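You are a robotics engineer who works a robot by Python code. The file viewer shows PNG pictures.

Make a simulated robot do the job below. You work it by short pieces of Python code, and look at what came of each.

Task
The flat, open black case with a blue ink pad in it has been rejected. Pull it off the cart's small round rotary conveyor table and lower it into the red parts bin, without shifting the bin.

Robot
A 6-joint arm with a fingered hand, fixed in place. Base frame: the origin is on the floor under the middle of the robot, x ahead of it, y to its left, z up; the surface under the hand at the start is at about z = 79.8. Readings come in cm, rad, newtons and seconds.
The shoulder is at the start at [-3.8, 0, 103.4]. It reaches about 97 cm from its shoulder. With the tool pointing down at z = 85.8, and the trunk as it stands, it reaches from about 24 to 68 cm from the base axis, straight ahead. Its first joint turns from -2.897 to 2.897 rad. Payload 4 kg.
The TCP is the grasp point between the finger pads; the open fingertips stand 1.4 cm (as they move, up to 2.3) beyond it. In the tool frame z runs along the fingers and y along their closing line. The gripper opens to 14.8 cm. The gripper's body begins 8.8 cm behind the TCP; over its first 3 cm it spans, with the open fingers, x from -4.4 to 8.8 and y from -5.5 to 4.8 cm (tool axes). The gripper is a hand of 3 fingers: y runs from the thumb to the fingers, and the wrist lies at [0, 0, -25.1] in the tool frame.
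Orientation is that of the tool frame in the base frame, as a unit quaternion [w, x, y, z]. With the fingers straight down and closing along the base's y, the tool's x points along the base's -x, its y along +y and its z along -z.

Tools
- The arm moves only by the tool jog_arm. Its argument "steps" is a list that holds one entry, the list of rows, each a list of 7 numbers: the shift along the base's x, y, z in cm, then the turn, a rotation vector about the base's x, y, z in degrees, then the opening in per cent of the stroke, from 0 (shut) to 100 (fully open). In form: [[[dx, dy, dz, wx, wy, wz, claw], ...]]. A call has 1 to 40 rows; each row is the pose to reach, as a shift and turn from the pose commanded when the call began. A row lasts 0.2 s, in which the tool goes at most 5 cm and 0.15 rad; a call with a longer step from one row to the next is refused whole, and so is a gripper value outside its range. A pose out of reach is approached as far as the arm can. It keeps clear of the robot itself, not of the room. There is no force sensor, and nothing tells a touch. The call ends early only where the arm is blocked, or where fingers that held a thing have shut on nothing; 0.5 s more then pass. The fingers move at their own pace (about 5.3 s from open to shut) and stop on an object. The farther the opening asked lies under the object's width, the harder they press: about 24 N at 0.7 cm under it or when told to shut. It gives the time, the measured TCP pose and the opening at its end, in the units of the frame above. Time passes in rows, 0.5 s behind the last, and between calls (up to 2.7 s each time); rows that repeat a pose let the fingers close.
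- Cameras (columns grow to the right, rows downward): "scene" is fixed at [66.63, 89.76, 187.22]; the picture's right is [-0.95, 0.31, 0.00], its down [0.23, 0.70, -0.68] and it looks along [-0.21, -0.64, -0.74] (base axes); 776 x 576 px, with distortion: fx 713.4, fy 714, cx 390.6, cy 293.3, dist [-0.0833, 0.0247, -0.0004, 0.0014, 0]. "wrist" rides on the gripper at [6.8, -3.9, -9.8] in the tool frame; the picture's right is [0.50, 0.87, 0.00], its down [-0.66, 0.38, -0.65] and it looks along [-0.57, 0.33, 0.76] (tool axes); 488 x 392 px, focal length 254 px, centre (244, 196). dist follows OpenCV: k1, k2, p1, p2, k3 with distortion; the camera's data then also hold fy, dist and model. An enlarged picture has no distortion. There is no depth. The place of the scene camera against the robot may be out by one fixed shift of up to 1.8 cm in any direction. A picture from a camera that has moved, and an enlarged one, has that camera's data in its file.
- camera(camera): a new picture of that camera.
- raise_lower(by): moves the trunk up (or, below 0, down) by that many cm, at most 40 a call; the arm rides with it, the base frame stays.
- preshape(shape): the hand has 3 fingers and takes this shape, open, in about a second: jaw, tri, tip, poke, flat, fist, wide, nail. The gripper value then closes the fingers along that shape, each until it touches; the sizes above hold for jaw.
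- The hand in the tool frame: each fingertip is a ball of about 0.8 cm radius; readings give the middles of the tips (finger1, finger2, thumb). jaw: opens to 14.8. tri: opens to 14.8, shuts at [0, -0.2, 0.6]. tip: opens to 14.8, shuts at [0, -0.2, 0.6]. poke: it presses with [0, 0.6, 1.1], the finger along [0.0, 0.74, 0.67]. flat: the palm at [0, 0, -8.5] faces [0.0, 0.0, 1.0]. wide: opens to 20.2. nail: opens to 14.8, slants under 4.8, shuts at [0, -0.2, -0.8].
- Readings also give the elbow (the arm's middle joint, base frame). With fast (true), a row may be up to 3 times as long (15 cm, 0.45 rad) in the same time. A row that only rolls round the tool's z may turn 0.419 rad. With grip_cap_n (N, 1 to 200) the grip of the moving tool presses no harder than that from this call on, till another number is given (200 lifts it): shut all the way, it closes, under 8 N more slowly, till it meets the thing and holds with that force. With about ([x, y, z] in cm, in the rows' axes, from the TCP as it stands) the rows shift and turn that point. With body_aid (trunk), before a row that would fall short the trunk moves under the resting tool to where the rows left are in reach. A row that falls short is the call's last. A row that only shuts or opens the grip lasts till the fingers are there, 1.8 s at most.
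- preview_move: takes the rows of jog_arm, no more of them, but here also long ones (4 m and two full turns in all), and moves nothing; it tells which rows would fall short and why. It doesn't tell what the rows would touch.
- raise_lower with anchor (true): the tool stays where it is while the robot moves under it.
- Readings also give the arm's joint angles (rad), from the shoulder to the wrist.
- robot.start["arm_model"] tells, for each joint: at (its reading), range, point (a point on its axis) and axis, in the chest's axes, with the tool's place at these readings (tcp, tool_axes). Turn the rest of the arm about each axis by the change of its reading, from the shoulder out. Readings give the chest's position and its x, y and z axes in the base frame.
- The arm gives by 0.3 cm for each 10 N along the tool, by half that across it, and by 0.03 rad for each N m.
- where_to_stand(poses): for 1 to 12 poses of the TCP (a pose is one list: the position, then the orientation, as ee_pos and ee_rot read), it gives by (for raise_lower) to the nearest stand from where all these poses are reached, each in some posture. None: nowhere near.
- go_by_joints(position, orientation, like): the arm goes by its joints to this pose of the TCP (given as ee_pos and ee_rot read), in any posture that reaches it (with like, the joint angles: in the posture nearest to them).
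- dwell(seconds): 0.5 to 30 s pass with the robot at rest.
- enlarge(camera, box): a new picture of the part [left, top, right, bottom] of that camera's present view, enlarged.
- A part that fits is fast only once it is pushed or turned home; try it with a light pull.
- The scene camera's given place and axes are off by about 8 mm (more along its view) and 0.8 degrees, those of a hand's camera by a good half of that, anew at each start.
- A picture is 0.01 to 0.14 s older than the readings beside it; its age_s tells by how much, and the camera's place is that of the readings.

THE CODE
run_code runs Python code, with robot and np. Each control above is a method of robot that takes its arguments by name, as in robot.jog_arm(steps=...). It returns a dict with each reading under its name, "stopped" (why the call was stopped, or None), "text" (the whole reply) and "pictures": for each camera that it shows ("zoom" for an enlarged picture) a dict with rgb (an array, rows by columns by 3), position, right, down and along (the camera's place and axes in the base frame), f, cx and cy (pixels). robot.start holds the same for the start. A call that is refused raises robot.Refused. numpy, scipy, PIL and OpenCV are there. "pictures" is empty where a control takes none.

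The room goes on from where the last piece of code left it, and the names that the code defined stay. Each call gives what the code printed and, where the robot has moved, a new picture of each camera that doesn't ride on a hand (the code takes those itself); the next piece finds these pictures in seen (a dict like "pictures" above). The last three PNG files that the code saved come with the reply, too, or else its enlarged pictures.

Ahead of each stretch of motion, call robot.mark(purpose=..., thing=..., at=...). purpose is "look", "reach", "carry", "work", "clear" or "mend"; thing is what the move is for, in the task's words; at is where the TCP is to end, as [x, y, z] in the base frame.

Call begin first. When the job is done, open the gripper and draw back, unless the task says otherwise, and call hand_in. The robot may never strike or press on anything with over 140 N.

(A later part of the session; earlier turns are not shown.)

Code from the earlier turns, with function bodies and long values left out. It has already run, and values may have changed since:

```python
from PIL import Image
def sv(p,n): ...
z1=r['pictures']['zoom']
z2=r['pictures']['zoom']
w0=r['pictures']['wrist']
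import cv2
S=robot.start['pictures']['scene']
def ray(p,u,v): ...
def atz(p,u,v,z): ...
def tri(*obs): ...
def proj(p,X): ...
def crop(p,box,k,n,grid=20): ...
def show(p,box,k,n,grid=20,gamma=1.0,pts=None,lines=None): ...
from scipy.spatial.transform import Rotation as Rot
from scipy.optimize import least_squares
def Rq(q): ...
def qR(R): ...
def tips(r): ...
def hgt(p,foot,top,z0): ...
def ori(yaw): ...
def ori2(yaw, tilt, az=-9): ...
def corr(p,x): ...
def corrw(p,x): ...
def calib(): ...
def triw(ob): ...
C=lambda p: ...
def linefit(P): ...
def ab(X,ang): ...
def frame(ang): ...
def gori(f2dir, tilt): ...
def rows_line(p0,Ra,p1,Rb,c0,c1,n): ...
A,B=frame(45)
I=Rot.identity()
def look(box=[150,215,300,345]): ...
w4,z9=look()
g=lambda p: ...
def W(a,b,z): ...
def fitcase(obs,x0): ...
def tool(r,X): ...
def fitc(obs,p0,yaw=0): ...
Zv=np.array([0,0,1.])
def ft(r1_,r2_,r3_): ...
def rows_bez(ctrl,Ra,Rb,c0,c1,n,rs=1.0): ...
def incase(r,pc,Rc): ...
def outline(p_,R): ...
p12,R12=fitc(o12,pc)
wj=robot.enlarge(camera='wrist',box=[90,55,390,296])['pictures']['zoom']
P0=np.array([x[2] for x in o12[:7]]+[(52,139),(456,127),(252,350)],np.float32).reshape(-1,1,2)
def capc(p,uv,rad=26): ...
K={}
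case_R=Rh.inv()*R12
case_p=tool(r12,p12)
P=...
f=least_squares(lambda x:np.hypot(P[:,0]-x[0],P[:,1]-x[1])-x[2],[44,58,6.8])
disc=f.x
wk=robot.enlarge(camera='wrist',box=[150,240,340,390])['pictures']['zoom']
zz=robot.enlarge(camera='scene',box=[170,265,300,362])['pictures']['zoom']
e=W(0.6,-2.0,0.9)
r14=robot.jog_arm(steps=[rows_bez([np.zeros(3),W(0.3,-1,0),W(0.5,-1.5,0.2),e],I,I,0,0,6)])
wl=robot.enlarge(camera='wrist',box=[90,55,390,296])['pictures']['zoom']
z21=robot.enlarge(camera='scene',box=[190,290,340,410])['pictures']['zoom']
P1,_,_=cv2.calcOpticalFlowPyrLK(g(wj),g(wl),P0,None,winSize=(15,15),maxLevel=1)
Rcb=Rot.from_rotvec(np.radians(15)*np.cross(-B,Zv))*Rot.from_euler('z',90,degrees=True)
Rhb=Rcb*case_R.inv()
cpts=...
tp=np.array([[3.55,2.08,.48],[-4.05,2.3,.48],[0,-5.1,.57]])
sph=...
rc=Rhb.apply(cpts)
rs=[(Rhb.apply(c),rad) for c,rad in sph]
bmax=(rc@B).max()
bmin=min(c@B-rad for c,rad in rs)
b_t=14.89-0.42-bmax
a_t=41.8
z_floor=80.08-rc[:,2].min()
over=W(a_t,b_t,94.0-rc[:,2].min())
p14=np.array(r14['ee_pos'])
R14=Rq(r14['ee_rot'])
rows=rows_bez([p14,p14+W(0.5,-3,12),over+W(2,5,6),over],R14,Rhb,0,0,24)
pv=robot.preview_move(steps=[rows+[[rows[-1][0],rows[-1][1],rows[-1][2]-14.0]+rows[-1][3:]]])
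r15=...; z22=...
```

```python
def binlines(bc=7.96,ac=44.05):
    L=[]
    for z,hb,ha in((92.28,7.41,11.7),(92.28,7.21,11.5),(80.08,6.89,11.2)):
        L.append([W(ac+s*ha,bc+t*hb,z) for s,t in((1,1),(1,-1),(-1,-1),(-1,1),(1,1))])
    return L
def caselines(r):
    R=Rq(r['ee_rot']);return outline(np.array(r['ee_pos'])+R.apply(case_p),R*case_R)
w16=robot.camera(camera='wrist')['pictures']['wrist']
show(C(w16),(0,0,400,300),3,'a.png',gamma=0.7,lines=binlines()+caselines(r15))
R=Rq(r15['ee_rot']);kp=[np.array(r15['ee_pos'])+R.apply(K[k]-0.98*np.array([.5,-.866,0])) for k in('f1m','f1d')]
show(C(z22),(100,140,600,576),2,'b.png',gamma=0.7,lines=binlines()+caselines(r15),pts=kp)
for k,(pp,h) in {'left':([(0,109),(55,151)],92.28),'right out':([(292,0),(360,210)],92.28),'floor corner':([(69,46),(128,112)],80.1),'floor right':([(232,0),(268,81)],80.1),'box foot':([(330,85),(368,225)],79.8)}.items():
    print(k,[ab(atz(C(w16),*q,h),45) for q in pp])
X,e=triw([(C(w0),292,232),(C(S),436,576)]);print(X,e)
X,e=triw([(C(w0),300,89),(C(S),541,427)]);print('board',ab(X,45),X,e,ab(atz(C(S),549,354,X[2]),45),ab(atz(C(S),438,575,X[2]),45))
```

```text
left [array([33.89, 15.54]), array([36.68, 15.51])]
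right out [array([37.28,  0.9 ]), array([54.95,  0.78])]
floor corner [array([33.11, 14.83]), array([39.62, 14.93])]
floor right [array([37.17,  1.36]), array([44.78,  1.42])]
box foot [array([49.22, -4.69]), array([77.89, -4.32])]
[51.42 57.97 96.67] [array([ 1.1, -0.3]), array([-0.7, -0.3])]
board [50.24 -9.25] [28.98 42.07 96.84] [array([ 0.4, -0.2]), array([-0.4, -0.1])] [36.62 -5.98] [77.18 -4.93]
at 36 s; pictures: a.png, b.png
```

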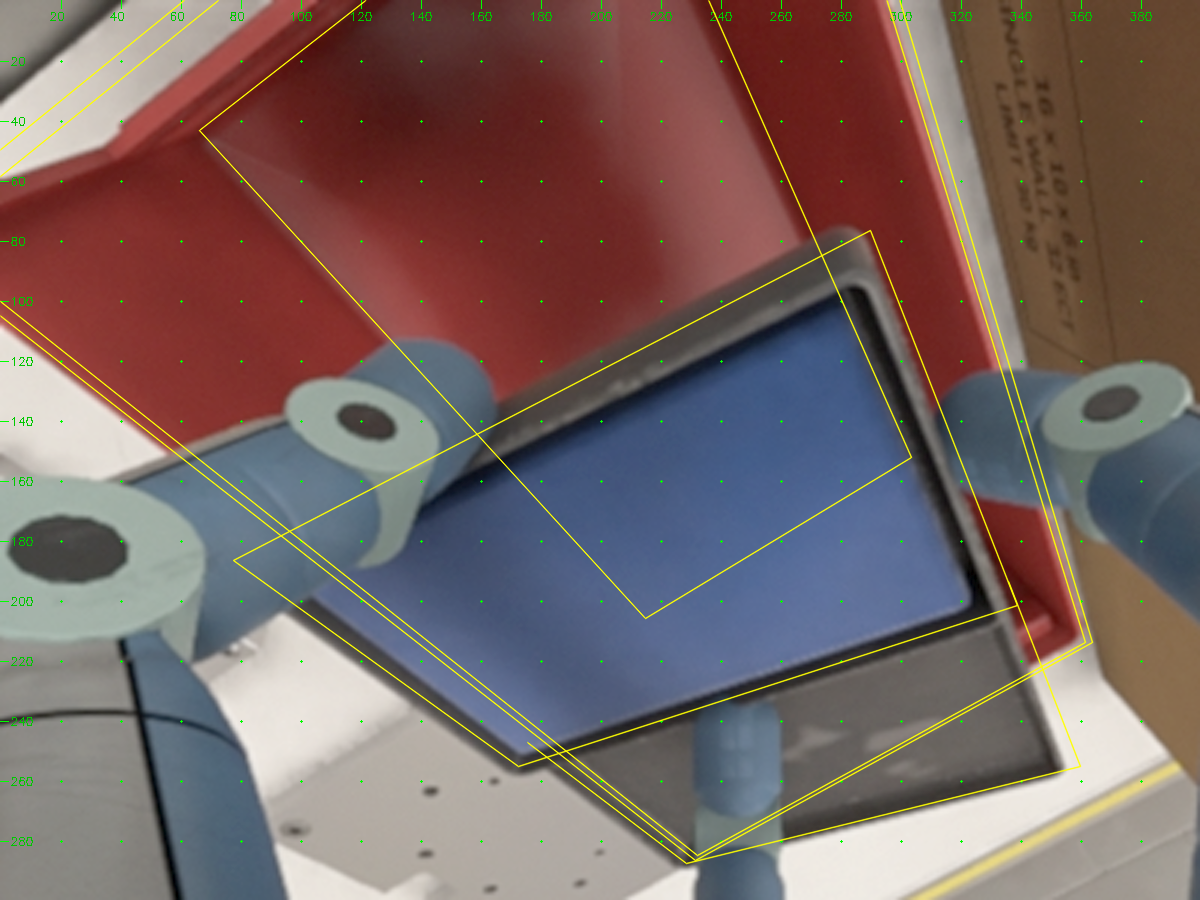

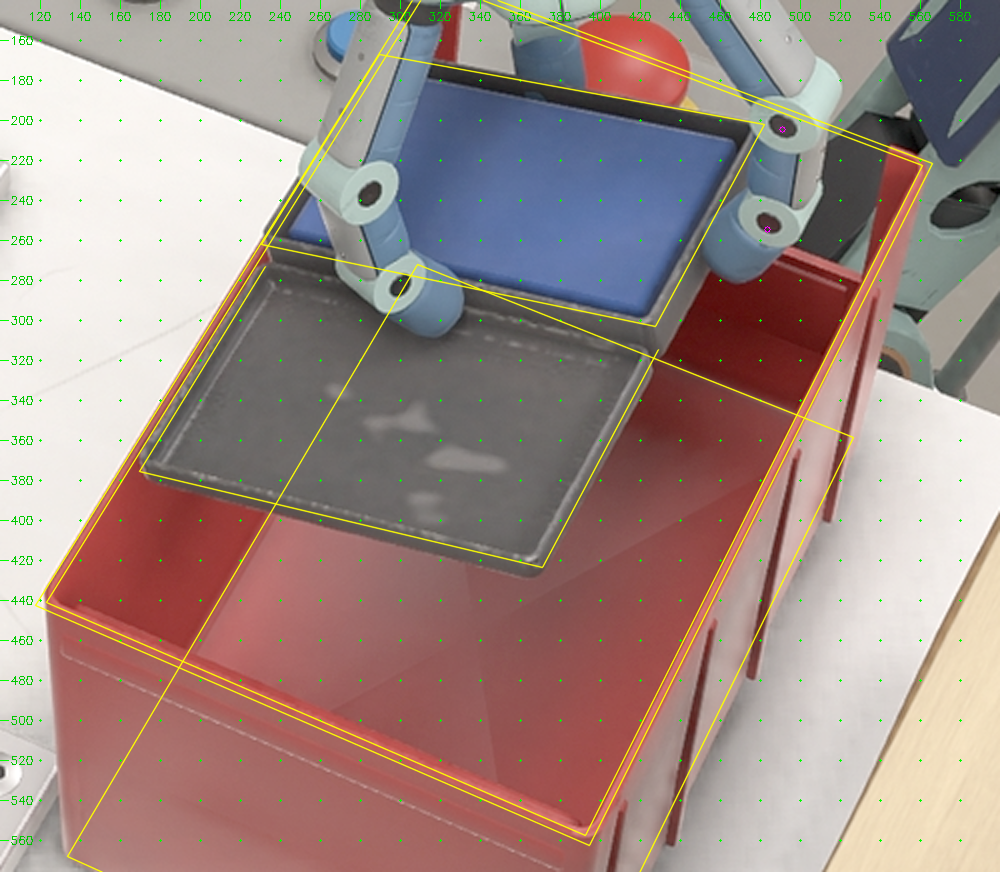

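```python
r16=robot.jog_arm(steps=[rows_line(np.zeros(3),I,W(0.05,0.1,-13.8),I,0,0,16)]);print(r16['text'],ab(r16['ee_pos'],45),(Rq(r16['ee_rot'])*Rhb.inv()).as_rotvec(degrees=True))
w17=robot.camera(camera='wrist')['pictures']['wrist'];show(C(w17),(0,0,488,392),2,'a.png',gamma=0.6,lines=binlines()[2:])
def bincheck():
    z=robot.enlarge(camera='scene',box=[350,295,560,495])['pictures']['zoom']
    Q=np.array([(166,320),(408,428),(553,125),(392,530),(177,438),(141,401),(693,285)],np.float32).reshape(-1,1,2)
    Q1,_,_=cv2.calcOpticalFlowPyrLK(g(z2),g(z),Q,None,winSize=(17,17),maxLevel=1);print('bin px',(Q1-Q).reshape(-1,2).round(1).tolist());return z
z23=bincheck();show(z23,(100,20,640,560),2,'b.png',gamma=0.7,grid=0)
```

```text
time_s: 39.5
ee_pos: [34.91, 24.34, 83.68]
ee_rot: [-0.063, 0.118, 0.986, 0.101]
width: 7.84
shape: jaw
fingertips: [[3.58, 2.08, 0.59], [-4.13, 2.18, 0.59], [-0.01, -5.13, 0.57]]
joint angles: [-0.443, 0.621, 0.0, 2.042, 0.482, 0.412, -1.34]
elbow: [23.65, 10.63, 139.05]
joints allow a turn about the tool's z of: [4.363, -1.571]
trunk travel left (down, up): [-28.4, 3.3]
chest position: [-5.02, 0.04, 113.91]
chest axes: [[0.9926, 0.0, -0.1217], [0.0, 1.0, -0.0001], [0.1217, 0.0001, 0.9926]] [41.9   7.47] [ 0.04 -0.02 -0.08]
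bin px [[-0.10000000149011612, -0.0], [0.0, 0.10000000149011612], [-57.599998474121094, 38.5], [-0.0, -0.20000000298023224], [-0.0, -0.0], [0.30000001192092896, 0.10000000149011612], [18.200000762939453, -296.8999938964844]]
at 40 s; pictures: scene, a.png, b.png
```

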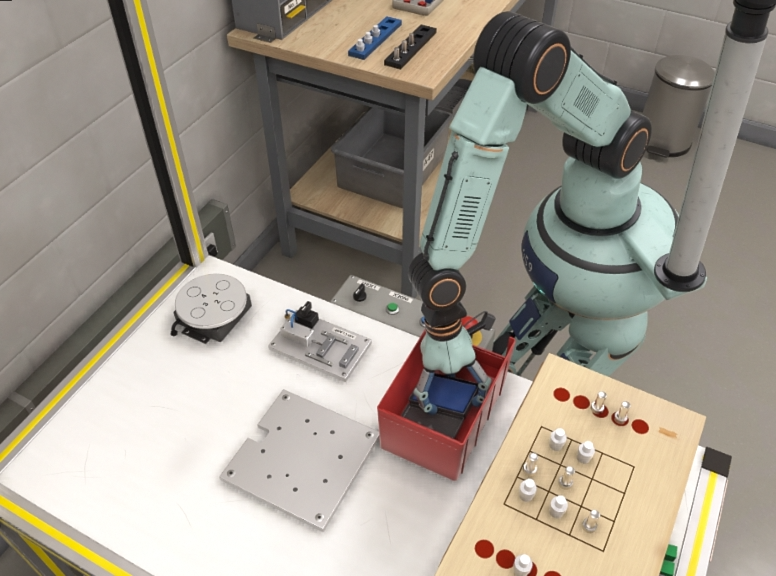

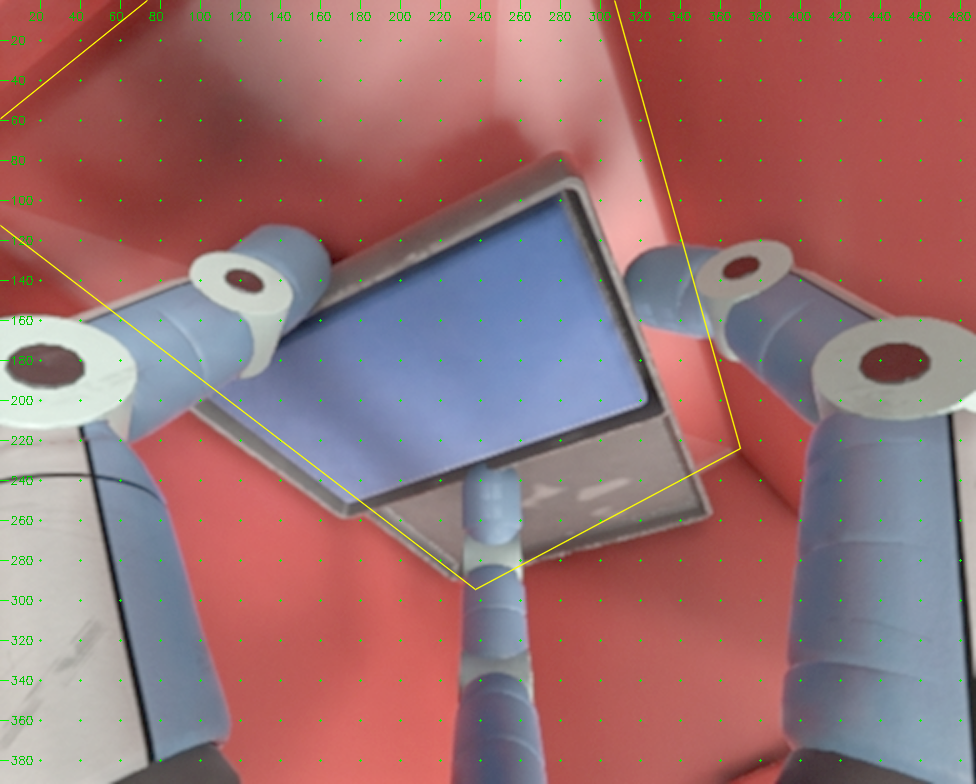

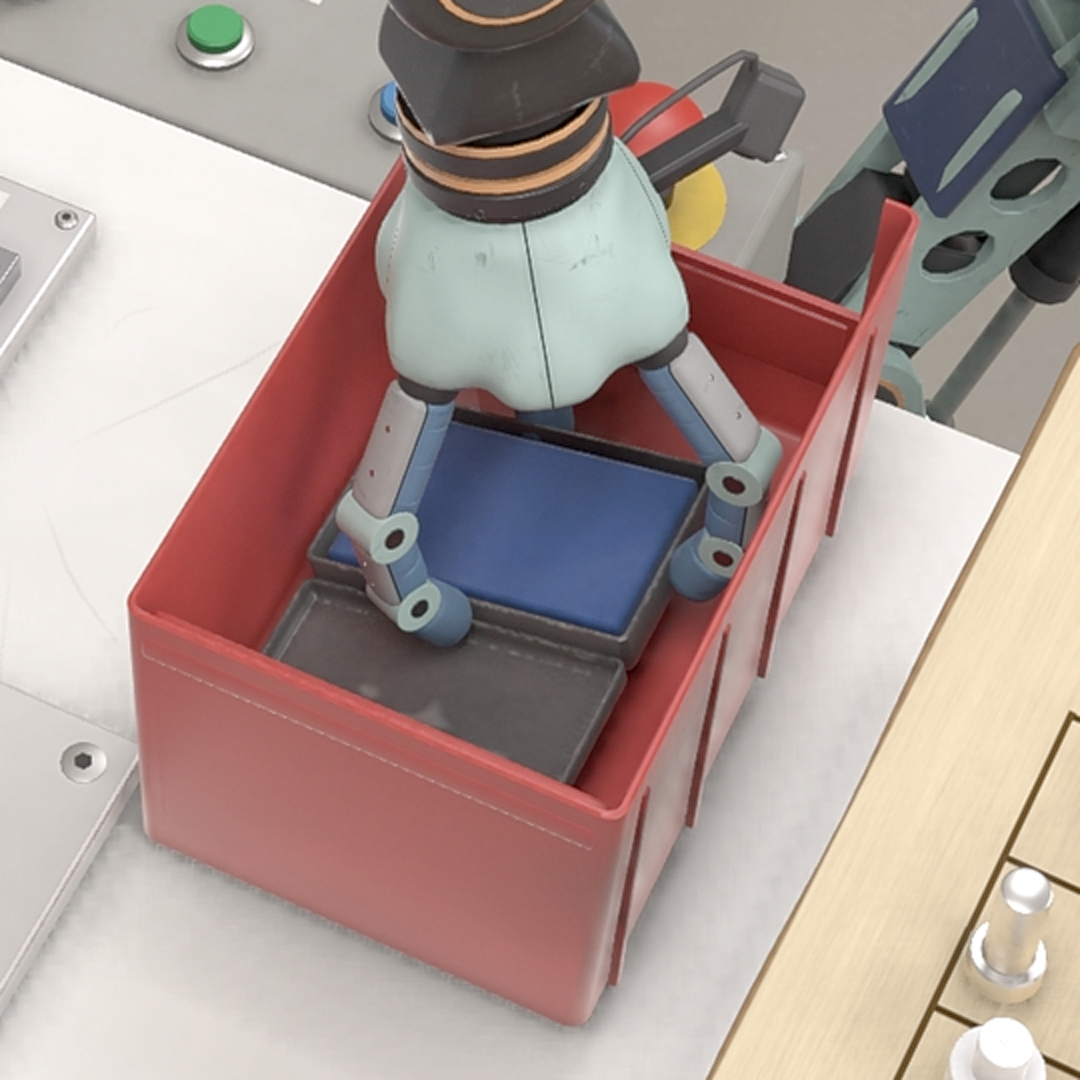

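```python
robot.mark(purpose='clear',thing='black case with the blue ink pad',at=[35.6,23.6,106.0])
rows=[[float(v) for v in W(0,s,0)]+[0,0,0,c] for s,c in((.12,0),(.28,0),(.42,56),(.55,59),(.65,61),(.7,61))]
r17=robot.jog_arm(steps=[rows]);print(r17['text'],ab(r17['ee_pos'],45))
w18=robot.camera(camera='wrist')['pictures']['wrist'];show(C(w18),(0,0,488,392),2,'a.png',gamma=0.7,grid=0)
z24=bincheck();show(z24,(100,20,640,560),2,'b.png',gamma=0.7,grid=0)
```

```text
time_s: 41.2
ee_pos: [35.33, 23.85, 83.7]
ee_rot: [-0.063, 0.118, 0.986, 0.101]
width: 8.93
shape: jaw
fingertips: [[4.61, 2.56, 0.64], [-4.62, 2.51, 0.63], [-0.01, -5.28, 0.58]]
joint angles: [-0.429, 0.623, 0.0, 2.032, 0.473, 0.421, -1.346]
elbow: [23.49, 10.67, 138.69]
joints allow a turn about the tool's z of: [4.363, -1.571]
trunk travel left (down, up): [-28.4, 3.3]
chest position: [-5.02, 0.03, 113.91]
chest axes: [[0.9926, 0.0, -0.1218], [0.0, 1.0, 0.0], [0.1218, 0.0, 0.9926]] [41.85  8.12]
bin px [[-1.899999976158142, -0.30000001192092896], [-1.7999999523162842, -0.699999988079071], [-58.400001525878906, 37.0], [-1.7000000476837158, -1.2999999523162842], [-1.7000000476837158, -0.0], [0.4000000059604645, 0.10000000149011612], [22.200000762939453, -329.1000061035156]]
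at 41 s; pictures: scene, a.png, b.png
```

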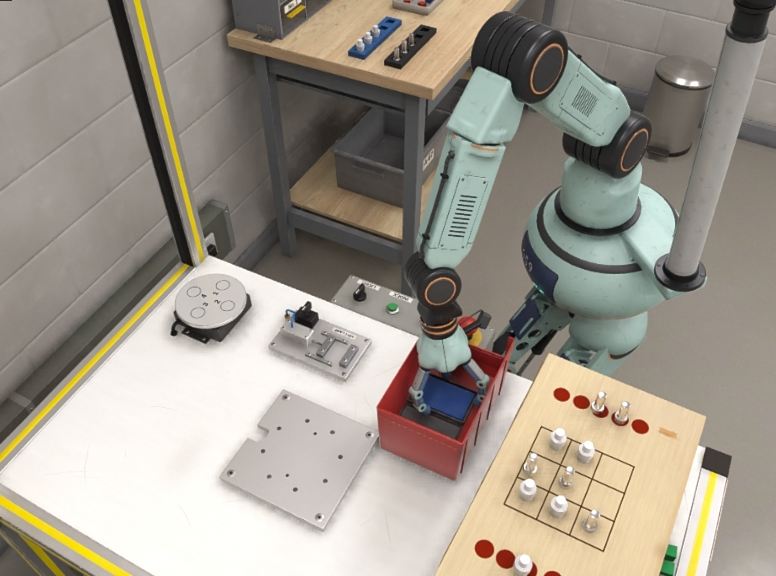

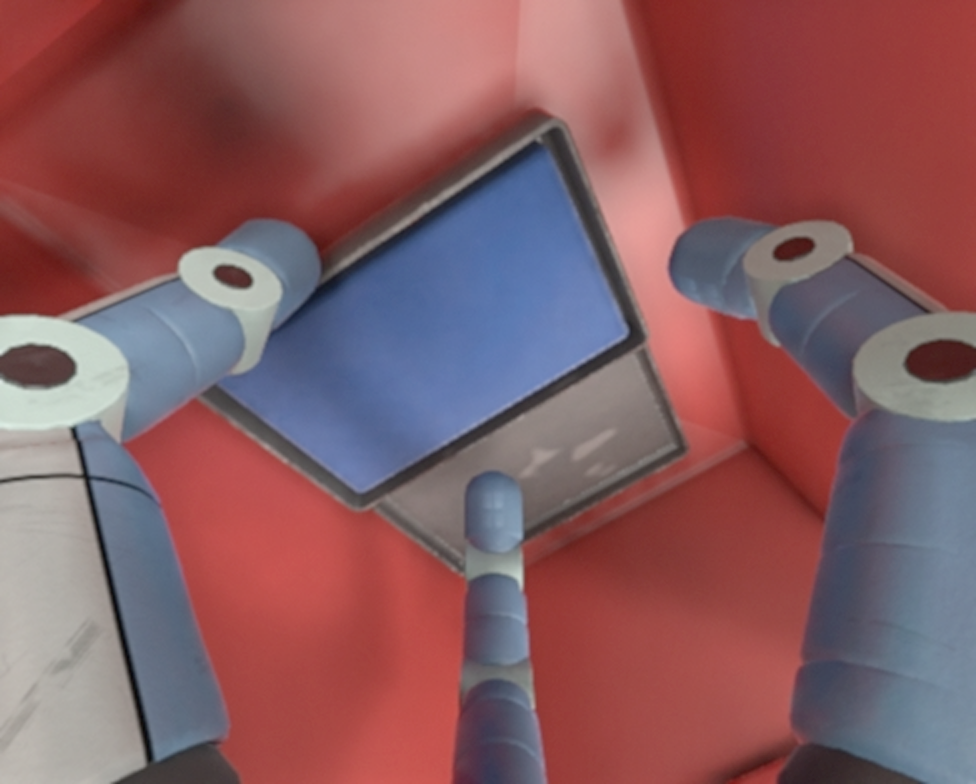

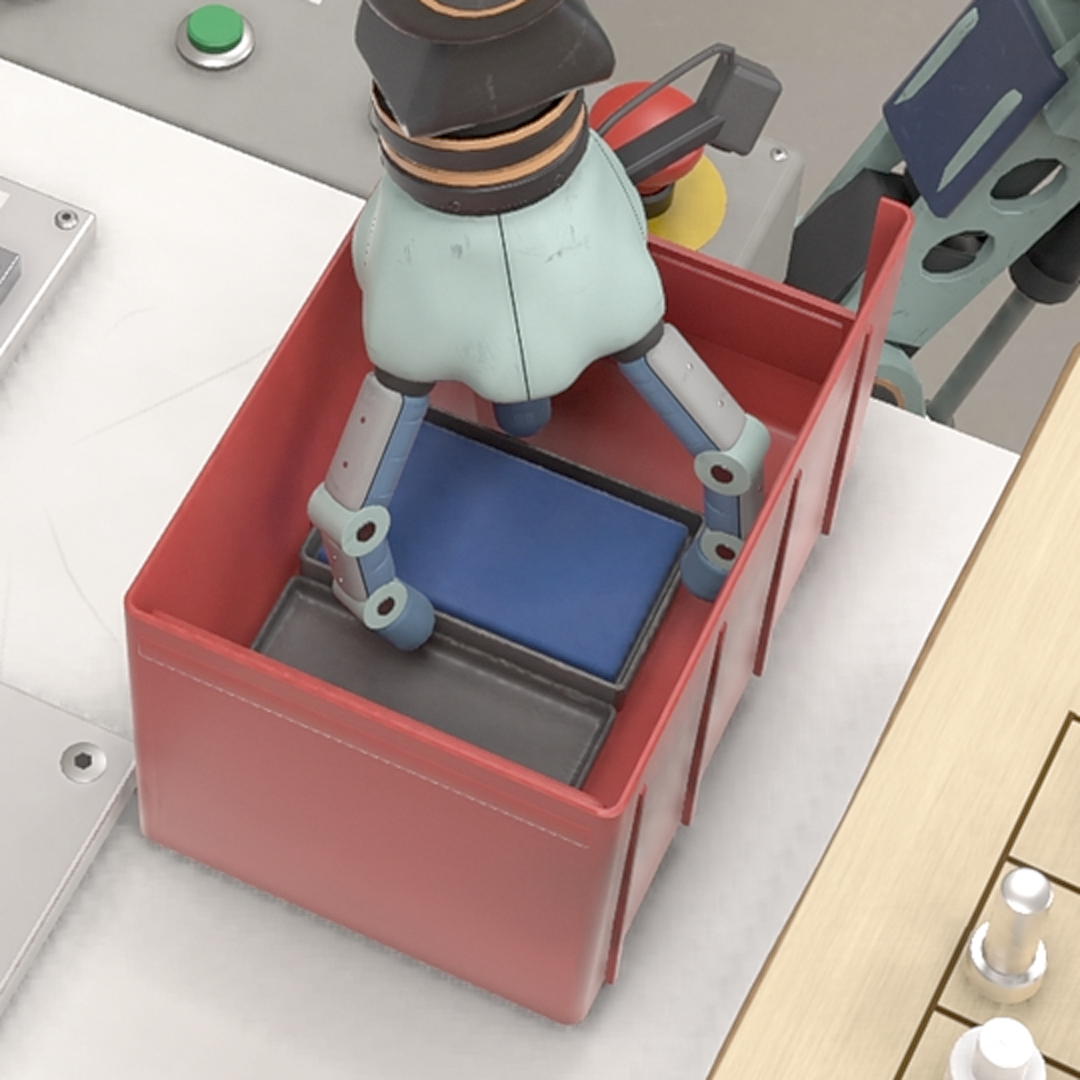

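```python
rows=rows_line(np.zeros(3),I,W(0,0.9,22.0),I,61,61,14)
for rw in rows: rw[6]=float(np.clip(61+(rw[2]-12.5)/8*39,61,100))
robot.mark(purpose='clear',thing='red parts bin',at=[float(v) for v in np.array(r17['ee_pos'])+W(0,0.9,22)])
r18=robot.jog_arm(steps=[rows]);print(r18['text'])
w19=robot.camera(camera='wrist')['pictures']['wrist'];show(w19,(0,0,488,392),2,'a.png',gamma=0.8,grid=0)
z25=bincheck();sv(z25,'b.png')
Sn=robot.camera(camera='scene')['pictures']['scene']
Image.fromarray(np.clip(3*np.abs(Sn['rgb'].astype(int)-S['rgb'].astype(int)),0,255).astype(np.uint8)).save('c.png')
print(np.linalg.norm(atz(C(z2),166,320,92.28)-atz(C(z2),164.1,319.6,92.28)))
```

```text
time_s: 44.3
ee_pos: [36.04, 23.24, 105.62]
ee_rot: [-0.063, 0.118, 0.986, 0.101]
width: 14.77
shape: jaw
fingertips: [[7.06, 4.07, 0.58], [-7.1, 4.11, 0.64], [-0.01, -8.28, 0.59]]
joint angles: [-0.435, 0.19, 0.0, 1.927, 0.234, 0.929, -1.044]
elbow: [11.91, 4.89, 148.15]
joints allow a turn about the tool's z of: [4.014, -1.92]
trunk travel left (down, up): [-28.4, 3.3]
chest position: [-5.02, 0.03, 113.91]
chest axes: [[0.9926, 0.0, -0.1218], [0.0, 1.0, 0.0], [0.1218, 0.0, 0.9926]]
bin px [[-1.899999976158142, -0.4000000059604645], [-1.7999999523162842, -0.699999988079071], [-58.70000076293945, 36.70000076293945], [-1.7000000476837158, -1.2999999523162842], [-1.7000000476837158, 0.0], [0.10000000149011612, 0.0], [16.799999237060547, -295.70001220703125]]
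0.10823982588647282
at 44 s; pictures: scene, a.png, b.png, c.png
```

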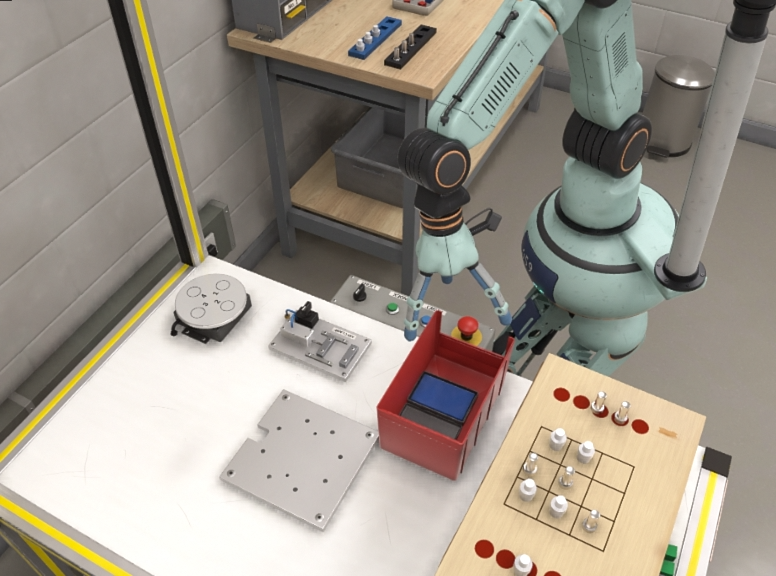

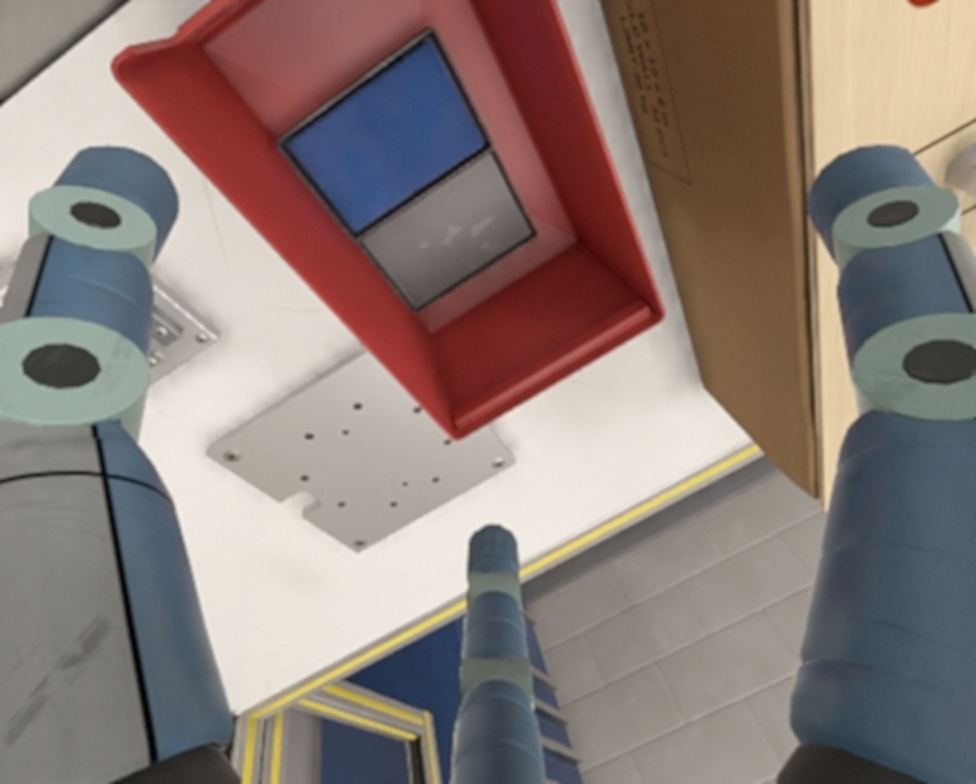

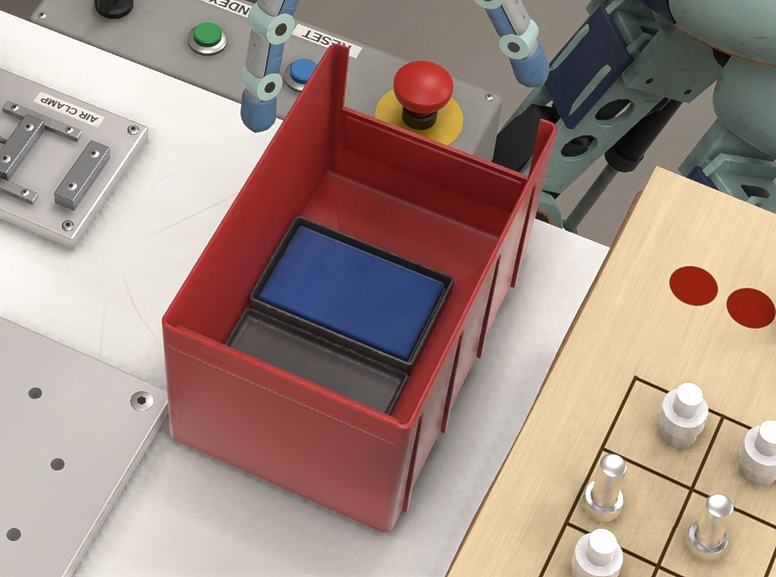

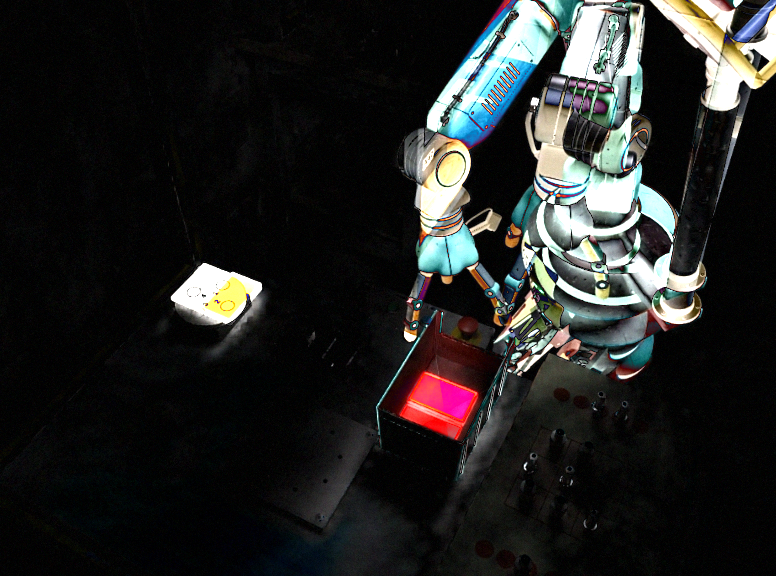

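Request:
hand_in()

```text
Handed in.
```

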